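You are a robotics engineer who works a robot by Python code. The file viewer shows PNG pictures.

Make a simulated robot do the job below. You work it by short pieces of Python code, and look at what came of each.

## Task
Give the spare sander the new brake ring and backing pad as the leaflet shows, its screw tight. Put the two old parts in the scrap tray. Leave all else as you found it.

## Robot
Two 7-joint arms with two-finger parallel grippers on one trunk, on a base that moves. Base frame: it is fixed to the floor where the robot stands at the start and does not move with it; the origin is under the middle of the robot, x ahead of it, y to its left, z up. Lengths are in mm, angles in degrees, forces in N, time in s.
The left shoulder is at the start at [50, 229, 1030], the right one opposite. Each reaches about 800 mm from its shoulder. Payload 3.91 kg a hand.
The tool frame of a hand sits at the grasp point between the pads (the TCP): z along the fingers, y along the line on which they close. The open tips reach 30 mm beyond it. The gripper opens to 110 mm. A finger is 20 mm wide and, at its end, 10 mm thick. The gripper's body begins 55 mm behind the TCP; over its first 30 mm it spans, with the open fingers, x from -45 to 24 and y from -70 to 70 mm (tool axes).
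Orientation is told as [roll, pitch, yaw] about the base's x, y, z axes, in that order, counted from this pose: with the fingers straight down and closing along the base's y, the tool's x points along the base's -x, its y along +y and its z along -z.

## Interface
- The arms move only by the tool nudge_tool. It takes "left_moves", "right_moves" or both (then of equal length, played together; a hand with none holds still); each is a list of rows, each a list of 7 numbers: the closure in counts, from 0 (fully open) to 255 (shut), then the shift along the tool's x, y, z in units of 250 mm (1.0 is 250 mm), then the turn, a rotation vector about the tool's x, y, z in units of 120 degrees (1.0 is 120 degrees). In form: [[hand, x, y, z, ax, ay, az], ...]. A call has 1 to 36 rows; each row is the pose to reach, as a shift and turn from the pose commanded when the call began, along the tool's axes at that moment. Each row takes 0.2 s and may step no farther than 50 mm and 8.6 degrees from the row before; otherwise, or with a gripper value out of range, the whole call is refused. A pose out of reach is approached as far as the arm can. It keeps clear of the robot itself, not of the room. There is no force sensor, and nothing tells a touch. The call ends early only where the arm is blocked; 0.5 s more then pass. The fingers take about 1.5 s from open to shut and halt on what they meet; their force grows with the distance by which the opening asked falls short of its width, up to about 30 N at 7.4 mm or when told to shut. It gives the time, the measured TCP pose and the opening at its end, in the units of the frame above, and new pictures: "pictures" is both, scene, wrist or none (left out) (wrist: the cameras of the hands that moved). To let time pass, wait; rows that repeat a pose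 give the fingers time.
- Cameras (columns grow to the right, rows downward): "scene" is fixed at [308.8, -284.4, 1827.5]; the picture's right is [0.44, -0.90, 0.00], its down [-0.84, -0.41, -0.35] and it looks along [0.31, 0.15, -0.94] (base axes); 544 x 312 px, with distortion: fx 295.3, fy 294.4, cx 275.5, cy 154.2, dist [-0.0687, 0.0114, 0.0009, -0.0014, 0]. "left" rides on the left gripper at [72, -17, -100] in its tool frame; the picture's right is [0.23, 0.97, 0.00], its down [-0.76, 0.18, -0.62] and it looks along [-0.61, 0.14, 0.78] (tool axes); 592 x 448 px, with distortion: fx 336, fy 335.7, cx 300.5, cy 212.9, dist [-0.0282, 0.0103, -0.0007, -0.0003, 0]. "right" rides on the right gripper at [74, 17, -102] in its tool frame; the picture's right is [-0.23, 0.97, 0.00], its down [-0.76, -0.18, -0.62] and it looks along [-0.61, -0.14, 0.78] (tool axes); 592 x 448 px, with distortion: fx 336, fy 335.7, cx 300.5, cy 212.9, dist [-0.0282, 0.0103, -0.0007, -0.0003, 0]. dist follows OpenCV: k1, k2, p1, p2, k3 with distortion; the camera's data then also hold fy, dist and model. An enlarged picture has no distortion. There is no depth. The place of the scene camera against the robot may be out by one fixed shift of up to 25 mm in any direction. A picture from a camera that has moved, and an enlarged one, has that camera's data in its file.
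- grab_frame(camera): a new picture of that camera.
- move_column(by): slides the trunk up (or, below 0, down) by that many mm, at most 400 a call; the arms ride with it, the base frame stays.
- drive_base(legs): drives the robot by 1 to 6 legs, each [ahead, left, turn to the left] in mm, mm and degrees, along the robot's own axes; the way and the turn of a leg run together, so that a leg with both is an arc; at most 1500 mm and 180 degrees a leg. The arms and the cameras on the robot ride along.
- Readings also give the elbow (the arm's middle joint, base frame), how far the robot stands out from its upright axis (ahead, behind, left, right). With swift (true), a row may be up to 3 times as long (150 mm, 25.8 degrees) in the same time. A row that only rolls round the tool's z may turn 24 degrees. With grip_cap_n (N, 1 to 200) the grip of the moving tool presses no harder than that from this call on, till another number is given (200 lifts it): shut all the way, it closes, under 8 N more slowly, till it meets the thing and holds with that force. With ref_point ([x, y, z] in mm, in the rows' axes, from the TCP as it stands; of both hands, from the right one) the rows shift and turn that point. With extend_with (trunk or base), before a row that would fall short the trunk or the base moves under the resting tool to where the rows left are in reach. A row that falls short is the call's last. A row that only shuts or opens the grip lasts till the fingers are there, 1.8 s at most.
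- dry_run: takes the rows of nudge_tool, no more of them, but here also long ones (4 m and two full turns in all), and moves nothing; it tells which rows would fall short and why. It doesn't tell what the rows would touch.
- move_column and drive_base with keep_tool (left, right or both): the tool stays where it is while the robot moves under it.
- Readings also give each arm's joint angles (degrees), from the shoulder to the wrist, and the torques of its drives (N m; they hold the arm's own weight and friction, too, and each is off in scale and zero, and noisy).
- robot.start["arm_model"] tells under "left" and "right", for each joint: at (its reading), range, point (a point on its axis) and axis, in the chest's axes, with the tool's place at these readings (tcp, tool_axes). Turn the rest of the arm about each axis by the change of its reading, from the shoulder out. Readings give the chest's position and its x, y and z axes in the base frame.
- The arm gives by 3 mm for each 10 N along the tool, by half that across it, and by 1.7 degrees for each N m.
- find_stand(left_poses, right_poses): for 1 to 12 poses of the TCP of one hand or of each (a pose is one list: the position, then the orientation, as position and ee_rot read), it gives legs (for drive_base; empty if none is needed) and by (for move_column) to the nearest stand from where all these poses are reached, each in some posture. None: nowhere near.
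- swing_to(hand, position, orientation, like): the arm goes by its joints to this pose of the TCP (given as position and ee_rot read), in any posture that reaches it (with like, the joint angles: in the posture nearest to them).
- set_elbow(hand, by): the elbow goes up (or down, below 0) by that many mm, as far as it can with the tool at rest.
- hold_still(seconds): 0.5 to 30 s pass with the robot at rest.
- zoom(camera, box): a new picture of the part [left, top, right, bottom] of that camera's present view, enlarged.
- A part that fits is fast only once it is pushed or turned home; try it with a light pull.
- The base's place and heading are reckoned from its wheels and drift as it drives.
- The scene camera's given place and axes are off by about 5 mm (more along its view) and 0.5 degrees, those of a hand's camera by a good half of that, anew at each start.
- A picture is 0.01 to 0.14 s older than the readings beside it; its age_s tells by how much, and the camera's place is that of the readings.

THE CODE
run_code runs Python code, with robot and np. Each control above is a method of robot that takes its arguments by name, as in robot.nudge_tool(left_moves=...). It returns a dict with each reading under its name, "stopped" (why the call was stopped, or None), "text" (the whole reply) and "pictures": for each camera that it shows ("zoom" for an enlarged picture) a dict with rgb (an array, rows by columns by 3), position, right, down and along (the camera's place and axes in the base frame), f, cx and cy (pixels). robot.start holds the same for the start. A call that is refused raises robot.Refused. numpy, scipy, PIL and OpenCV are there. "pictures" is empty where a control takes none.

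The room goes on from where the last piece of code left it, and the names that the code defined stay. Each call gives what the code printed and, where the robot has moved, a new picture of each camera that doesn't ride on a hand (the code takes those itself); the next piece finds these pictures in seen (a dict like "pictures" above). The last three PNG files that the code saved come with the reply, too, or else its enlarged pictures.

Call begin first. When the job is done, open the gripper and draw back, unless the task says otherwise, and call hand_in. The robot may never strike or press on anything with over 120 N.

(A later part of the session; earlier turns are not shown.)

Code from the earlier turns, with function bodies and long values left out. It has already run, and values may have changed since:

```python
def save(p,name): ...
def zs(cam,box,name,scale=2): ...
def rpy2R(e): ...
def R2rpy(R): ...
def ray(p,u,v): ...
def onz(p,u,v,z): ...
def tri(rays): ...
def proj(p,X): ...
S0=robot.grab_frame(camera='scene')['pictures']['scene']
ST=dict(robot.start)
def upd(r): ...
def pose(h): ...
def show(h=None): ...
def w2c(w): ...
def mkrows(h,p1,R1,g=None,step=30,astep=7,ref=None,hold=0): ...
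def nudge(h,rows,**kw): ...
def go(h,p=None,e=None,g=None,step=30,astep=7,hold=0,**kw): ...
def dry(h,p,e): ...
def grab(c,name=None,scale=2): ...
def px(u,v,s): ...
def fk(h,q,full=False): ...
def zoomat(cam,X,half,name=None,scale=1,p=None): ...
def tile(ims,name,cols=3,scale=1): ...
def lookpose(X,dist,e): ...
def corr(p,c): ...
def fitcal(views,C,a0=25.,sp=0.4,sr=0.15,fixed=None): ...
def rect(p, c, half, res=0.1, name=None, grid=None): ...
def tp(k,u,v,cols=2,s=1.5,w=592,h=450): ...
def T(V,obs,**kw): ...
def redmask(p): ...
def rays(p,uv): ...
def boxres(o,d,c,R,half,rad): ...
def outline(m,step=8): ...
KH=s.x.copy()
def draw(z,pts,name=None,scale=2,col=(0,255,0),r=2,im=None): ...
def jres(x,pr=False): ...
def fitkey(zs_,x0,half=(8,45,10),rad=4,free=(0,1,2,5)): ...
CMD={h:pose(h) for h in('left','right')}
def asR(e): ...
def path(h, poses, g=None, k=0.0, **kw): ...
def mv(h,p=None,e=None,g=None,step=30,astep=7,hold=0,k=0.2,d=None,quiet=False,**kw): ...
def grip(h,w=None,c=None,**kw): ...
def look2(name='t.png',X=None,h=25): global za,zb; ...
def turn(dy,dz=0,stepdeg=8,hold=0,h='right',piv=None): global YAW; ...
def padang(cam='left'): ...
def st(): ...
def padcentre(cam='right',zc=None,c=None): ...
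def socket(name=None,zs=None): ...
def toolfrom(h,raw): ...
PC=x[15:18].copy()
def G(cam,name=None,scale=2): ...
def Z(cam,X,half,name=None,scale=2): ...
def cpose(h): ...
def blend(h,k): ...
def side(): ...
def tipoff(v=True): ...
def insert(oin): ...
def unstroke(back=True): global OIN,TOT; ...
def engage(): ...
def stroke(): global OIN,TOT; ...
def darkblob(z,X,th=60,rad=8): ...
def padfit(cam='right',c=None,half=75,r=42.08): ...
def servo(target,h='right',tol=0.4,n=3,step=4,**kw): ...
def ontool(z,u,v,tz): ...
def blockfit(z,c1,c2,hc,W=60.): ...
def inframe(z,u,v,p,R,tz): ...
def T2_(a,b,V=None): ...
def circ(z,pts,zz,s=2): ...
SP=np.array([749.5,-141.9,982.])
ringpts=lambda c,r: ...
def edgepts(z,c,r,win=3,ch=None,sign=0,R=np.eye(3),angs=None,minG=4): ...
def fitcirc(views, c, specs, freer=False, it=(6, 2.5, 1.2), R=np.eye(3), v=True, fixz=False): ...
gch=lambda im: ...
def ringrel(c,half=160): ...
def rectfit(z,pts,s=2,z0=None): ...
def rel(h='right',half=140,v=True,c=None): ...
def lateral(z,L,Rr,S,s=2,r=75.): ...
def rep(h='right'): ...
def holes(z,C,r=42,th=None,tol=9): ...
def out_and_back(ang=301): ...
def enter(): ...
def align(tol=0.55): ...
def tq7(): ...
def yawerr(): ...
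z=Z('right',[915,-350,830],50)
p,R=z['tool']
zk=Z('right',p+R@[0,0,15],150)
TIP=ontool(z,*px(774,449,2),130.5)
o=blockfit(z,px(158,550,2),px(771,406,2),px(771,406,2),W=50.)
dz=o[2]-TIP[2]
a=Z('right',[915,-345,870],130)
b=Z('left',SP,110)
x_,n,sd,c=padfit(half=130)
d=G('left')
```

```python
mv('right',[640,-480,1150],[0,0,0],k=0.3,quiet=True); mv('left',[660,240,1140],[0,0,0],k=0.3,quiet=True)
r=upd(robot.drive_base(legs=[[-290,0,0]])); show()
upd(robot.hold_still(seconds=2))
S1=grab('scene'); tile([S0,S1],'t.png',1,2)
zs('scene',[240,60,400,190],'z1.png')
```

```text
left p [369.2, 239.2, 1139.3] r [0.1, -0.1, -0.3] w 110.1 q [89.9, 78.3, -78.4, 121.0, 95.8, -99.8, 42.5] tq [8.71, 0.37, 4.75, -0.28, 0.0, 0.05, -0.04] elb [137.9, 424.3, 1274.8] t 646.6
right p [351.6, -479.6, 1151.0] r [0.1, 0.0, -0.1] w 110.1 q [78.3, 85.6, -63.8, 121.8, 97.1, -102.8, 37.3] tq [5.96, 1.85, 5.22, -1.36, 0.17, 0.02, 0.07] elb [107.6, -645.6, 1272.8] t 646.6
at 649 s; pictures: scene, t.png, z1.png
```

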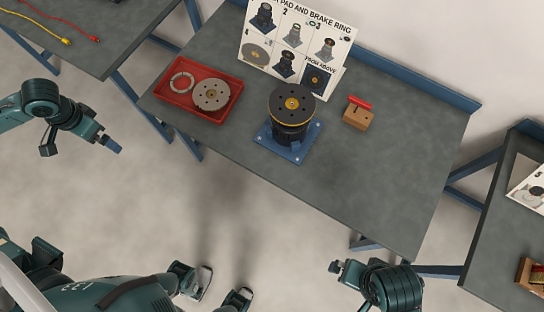

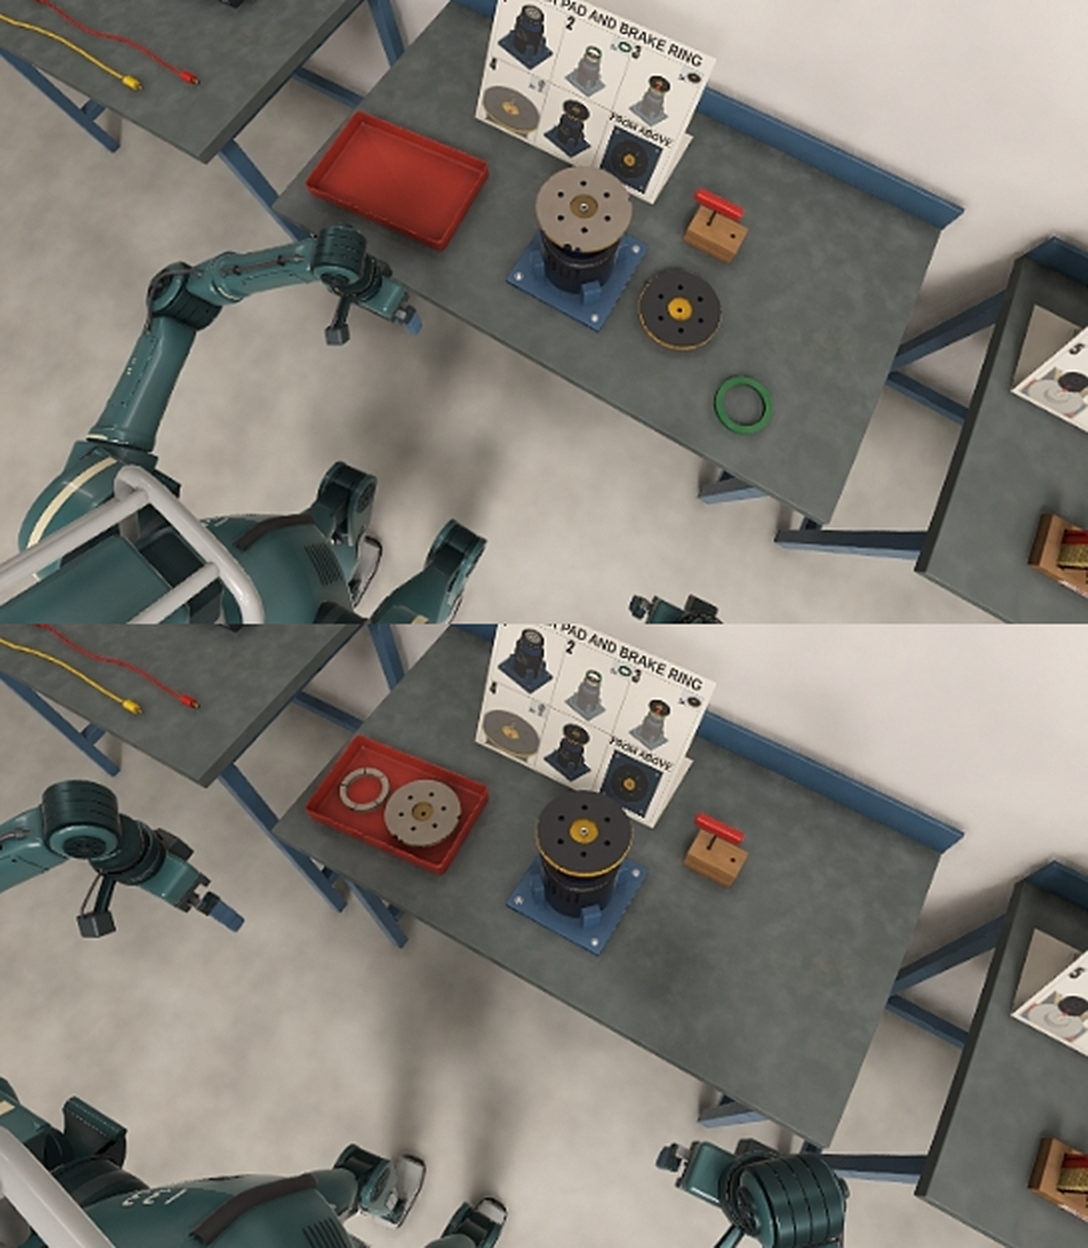

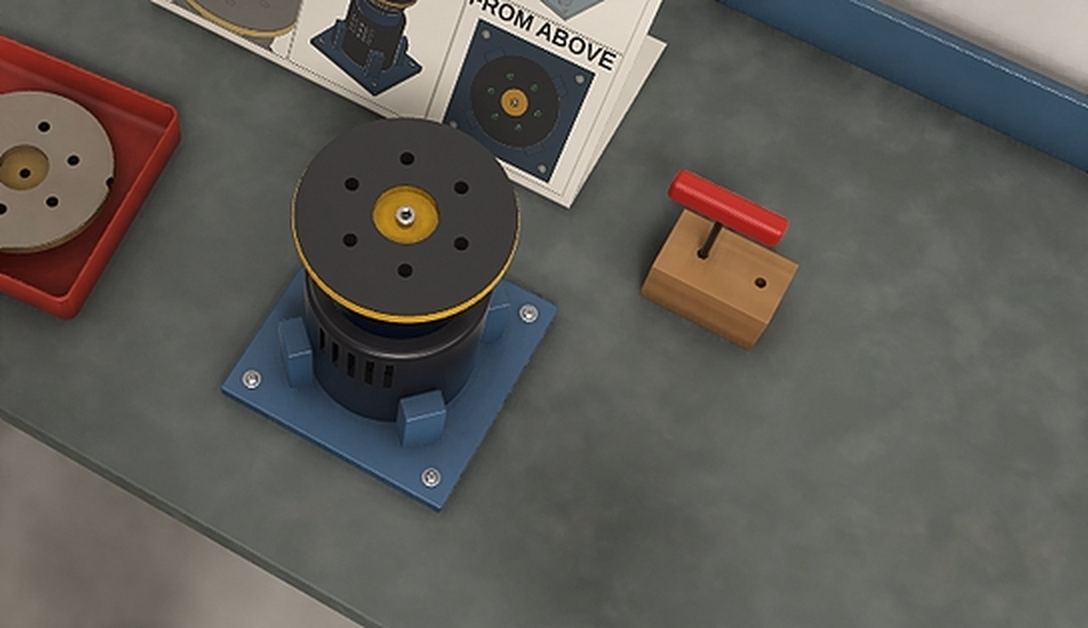

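```python
r=upd(robot.drive_base(legs=[[290,0,0]])); print(ST['robot x, y, heading'],ST['chest position'])
upd(robot.hold_still(seconds=1))
for h in CMD: CMD[h]=cpose(h)
print(dry('right',[915,-336,919],[0,0,86]))
mv('right',[860,-370,1080],[0,0,40],k=0.4)
mv('right',[913,-336,985],[0,0,86],k=0.5,hold=3); show('right')
zA=Z('right',KH[:3],130); k1=fitkey([zA],[916,-336,901,0,0,-4],half=(9,45,9.5),rad=4.5)
mv('right',[913,-336,985],[0,0,-4],k=0.4,hold=3,astep=8)
zB=Z('right',KH[:3]-[0,0,20],120); k2=fitkey([zA,zB],k1,half=(9,45,9.5),rad=4.5)
tile([zA,zB],'t.png',2,1.5)
```

```text
[298.6, -99.2, 0.4] [302.4, -102.1, 1272.0]
every row is in reach
mv: off by [ 2.1 -0.3  1. ] 0.1
right p [913.6, -335.7, 983.9] r [0.2, -0.1, 85.9] w 110.1 q [74.5, 25.1, -76.3, 50.3, 74.9, -86.4, -61.5] tq [15.12, 0.56, 4.35, 0.77, 0.11, 0.06, 0.1] elb [633.0, -439.8, 1199.2] t 656.3
[ 917.17 -331.7   897.42    0.      0.     -3.54] 0.48078778103930614 -0.2042028113994524
[ 917.19 -332.69  902.39    0.      0.     -3.74] 0.5734788448763267 -0.4441537082676739
at 659 s; pictures: scene, t.png
```

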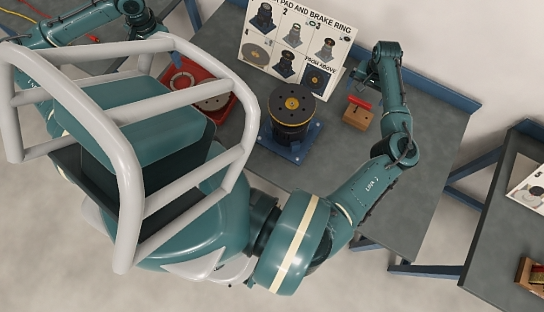

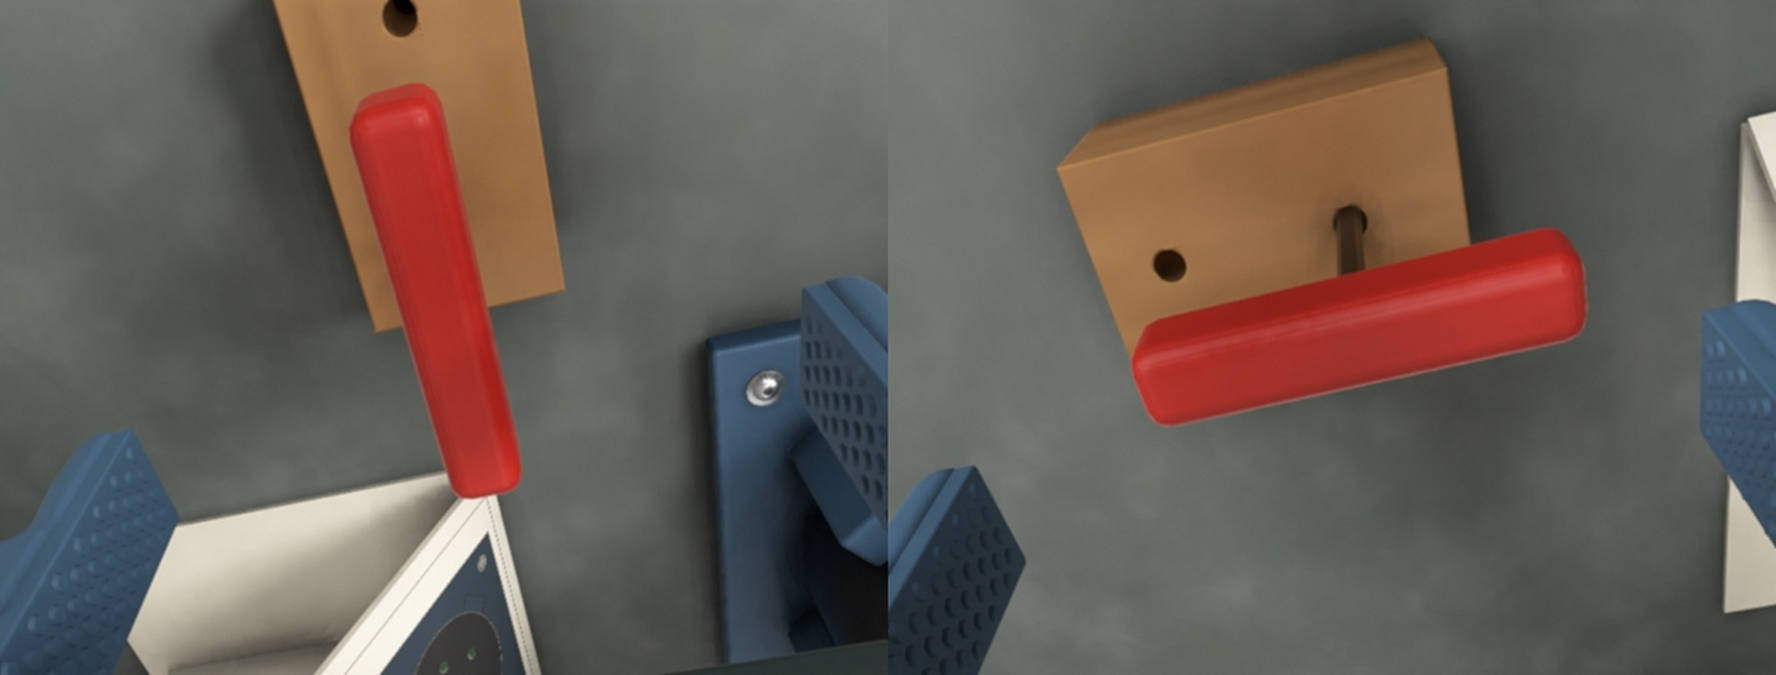

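```python
o=blockfit(zB,tp(1,1169,266),tp(1,1350,222),tp(1,1350,222),W=50.)
p,R=zB['tool']; ok=R.T@(k2[:3]-p); print(ok)
mv('right',d=CMD['right'][1]@np.array([(o[0]+ok[0])/2,(o[1]+ok[1])/2,o[2]-(917-830.3)]),k=0,step=12,hold=3,quiet=True); rep()
z=Z('right',k2[:3],150,'z1.png'); k3=fitkey([z],k2,half=(9,45,9.5),rad=4.5); p,R=z['tool']; ok=R.T@(k3[:3]-p); print(ok)
if np.linalg.norm(ok-[0,0,16])<3.5:
    mv('right',d=CMD['right'][1]@np.r_[ok[:2]*0.7,0],k=0,hold=3,quiet=True)
    grip('right',w=93); grip('right',c=255,grip_cap_n=10); upd(robot.hold_still(seconds=0.5))
    YAW=-4.
    for i in range(2): turn(90,stepdeg=8,piv=np.zeros(3),hold=1); rep()
    grip('right',w=96,grip_cap_n=200); grip('right',c=0)
    mv('right',d=[0,0,65],step=15,k=0.3,hold=2,quiet=True)
    z=Z('right',k2[:3]-[0,0,20],130,'z1.png'); fitkey([z],k2,half=(9,45,9.5),rad=4.5)
```

```text
z 830.9412318533667 hole [ 918.05 -331.61  830.94] in tool [ -2.99   4.17 152.71]
[-2.16  3.05 81.26]
cmd [ 916.55 -332.42  918.45] cam [ 915.82 -332.08  920.15] rd [916.7, -330.2, 919.1] [0.0, 0.0, -3.9] [15.76, 1.5, 3.6, 1.56, 0.16, -0.02, 0.1]
[ 917.37 -333.49  902.23    0.      0.     -3.53] 0.1945777935488692 -0.0034320480953600957
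[-1.63 -1.3  17.93]
right width 92.9
right width 89.6
cmd [ 917.62 -333.4   918.45] cam [ 917.11 -333.77  920.66] rd [918.8, -332.3, 919.8] [-0.2, -0.1, 86.1] [14.04, 0.89, 2.89, 0.8, 0.12, -0.09, 0.03]
cmd [ 917.62 -333.4   918.45] cam [ 916.26 -332.62  919.26] rd [919.3, -331.8, 919.8] [-0.1, 0.3, 176.2] [15.1, 1.48, 3.42, 0.87, 0.03, 0.08, 0.04]
right width 95.8
right width 109.6
[ 919.34 -328.91  896.86    0.      0.     -4.25] 0.2642565429581623 -0.07761677622801372
at 673 s; pictures: scene, z1.png
```

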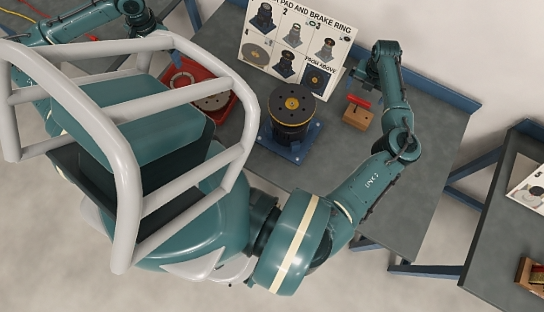

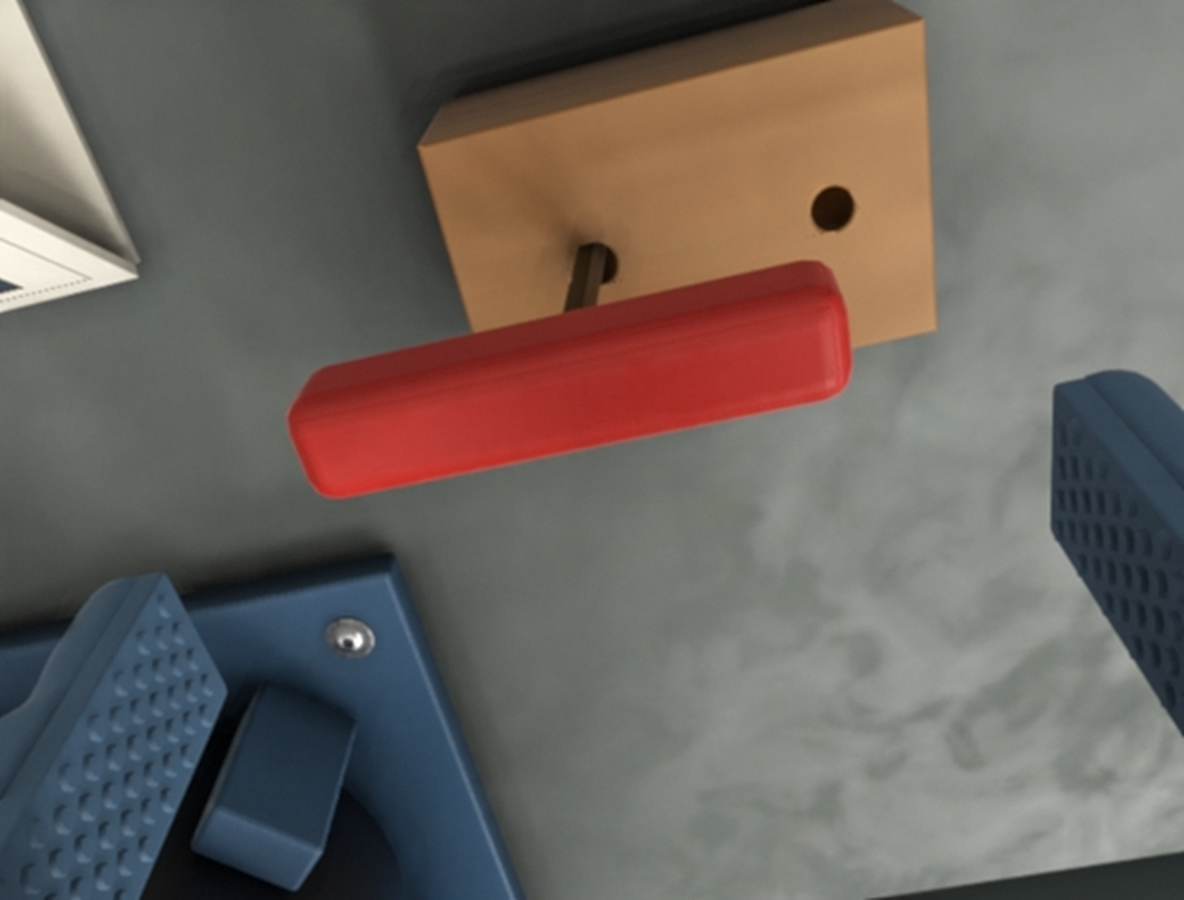

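```python
mv('right',[880,-370,1090],[0,0,176],k=0.3,quiet=True)
mv('right',[780,-430,1130],[0,0,88],k=0.3,quiet=True)
mv('right',[640,-480,1150],[0,0,0],k=0.3,quiet=True)
r=upd(robot.drive_base(legs=[[-290,0,0]])); upd(robot.hold_still(seconds=3)); show()
zs('scene',[140,20,400,180],'z1.png'); zs('scene',[262,75,382,145],'z2.png')
```

```text
left p [368.6, 239.6, 1139.2] r [0.1, -0.1, -0.3] w 110.1 q [89.8, 78.4, -79.0, 121.2, 95.4, -99.1, 42.4] tq [8.44, 0.21, 4.59, 0.11, 0.0, 0.07, 0.0] elb [137.9, 426.4, 1282.2] t 685.5
right p [349.4, -482.2, 1150.9] r [0.2, 0.2, 0.2] w 109.6 q [77.7, 86.5, -64.2, 122.1, 96.8, -101.9, 36.5] tq [5.34, 2.29, 5.3, -1.34, 0.16, 0.03, 0.06] elb [102.9, -641.4, 1277.5] t 685.5
at 686 s; pictures: scene, z1.png, z2.png
```

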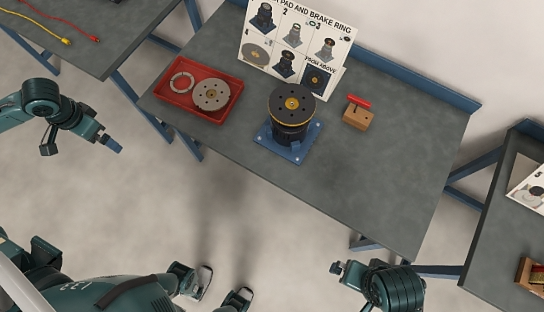

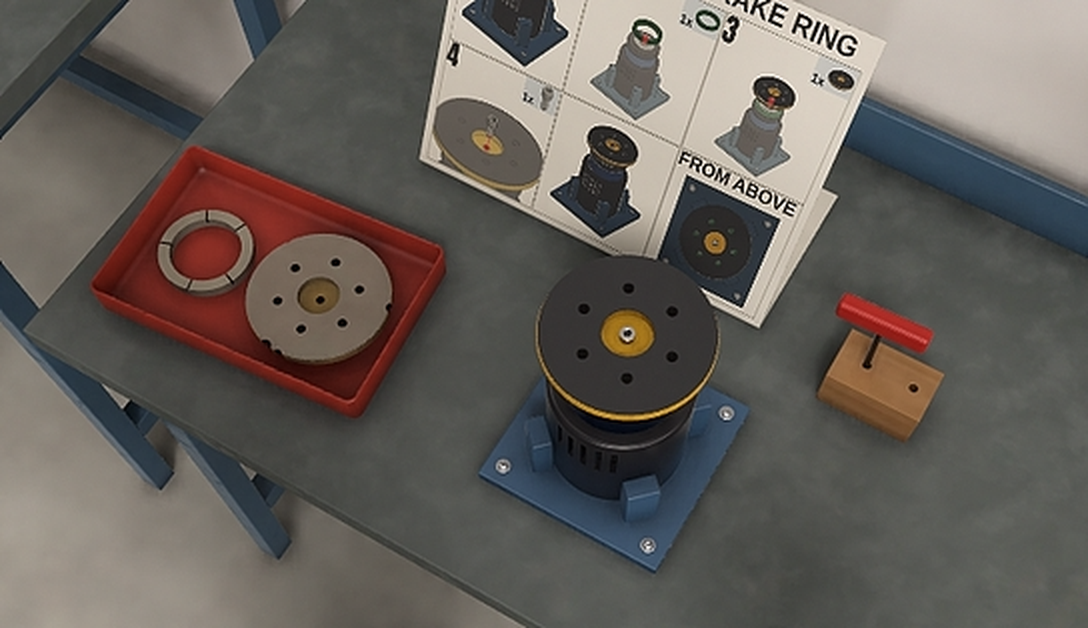

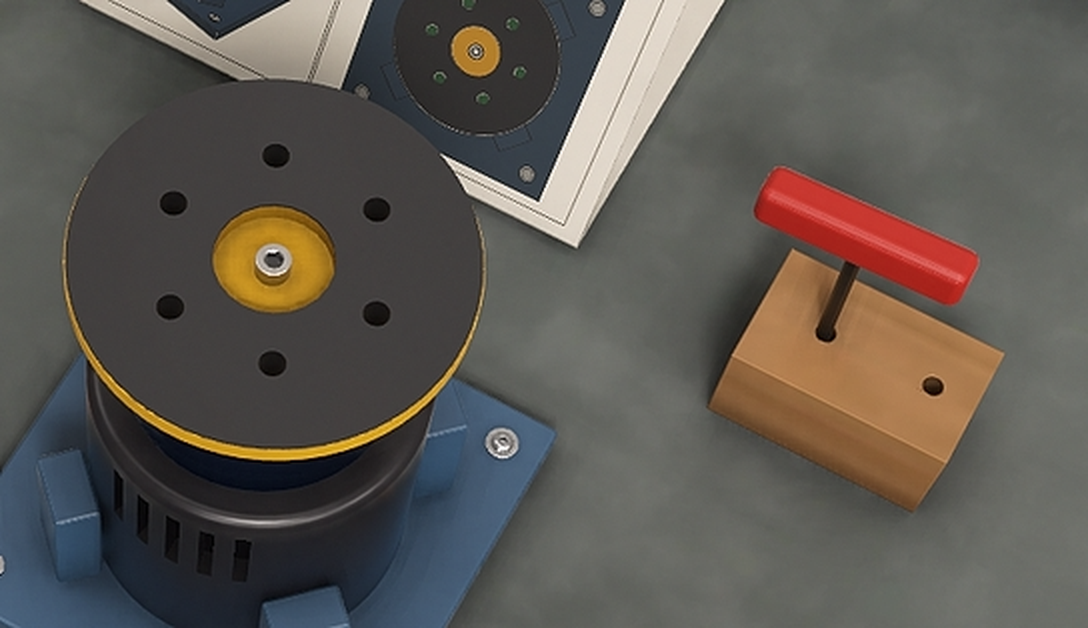

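Request:
hand_in()

```text
Handed in.
```

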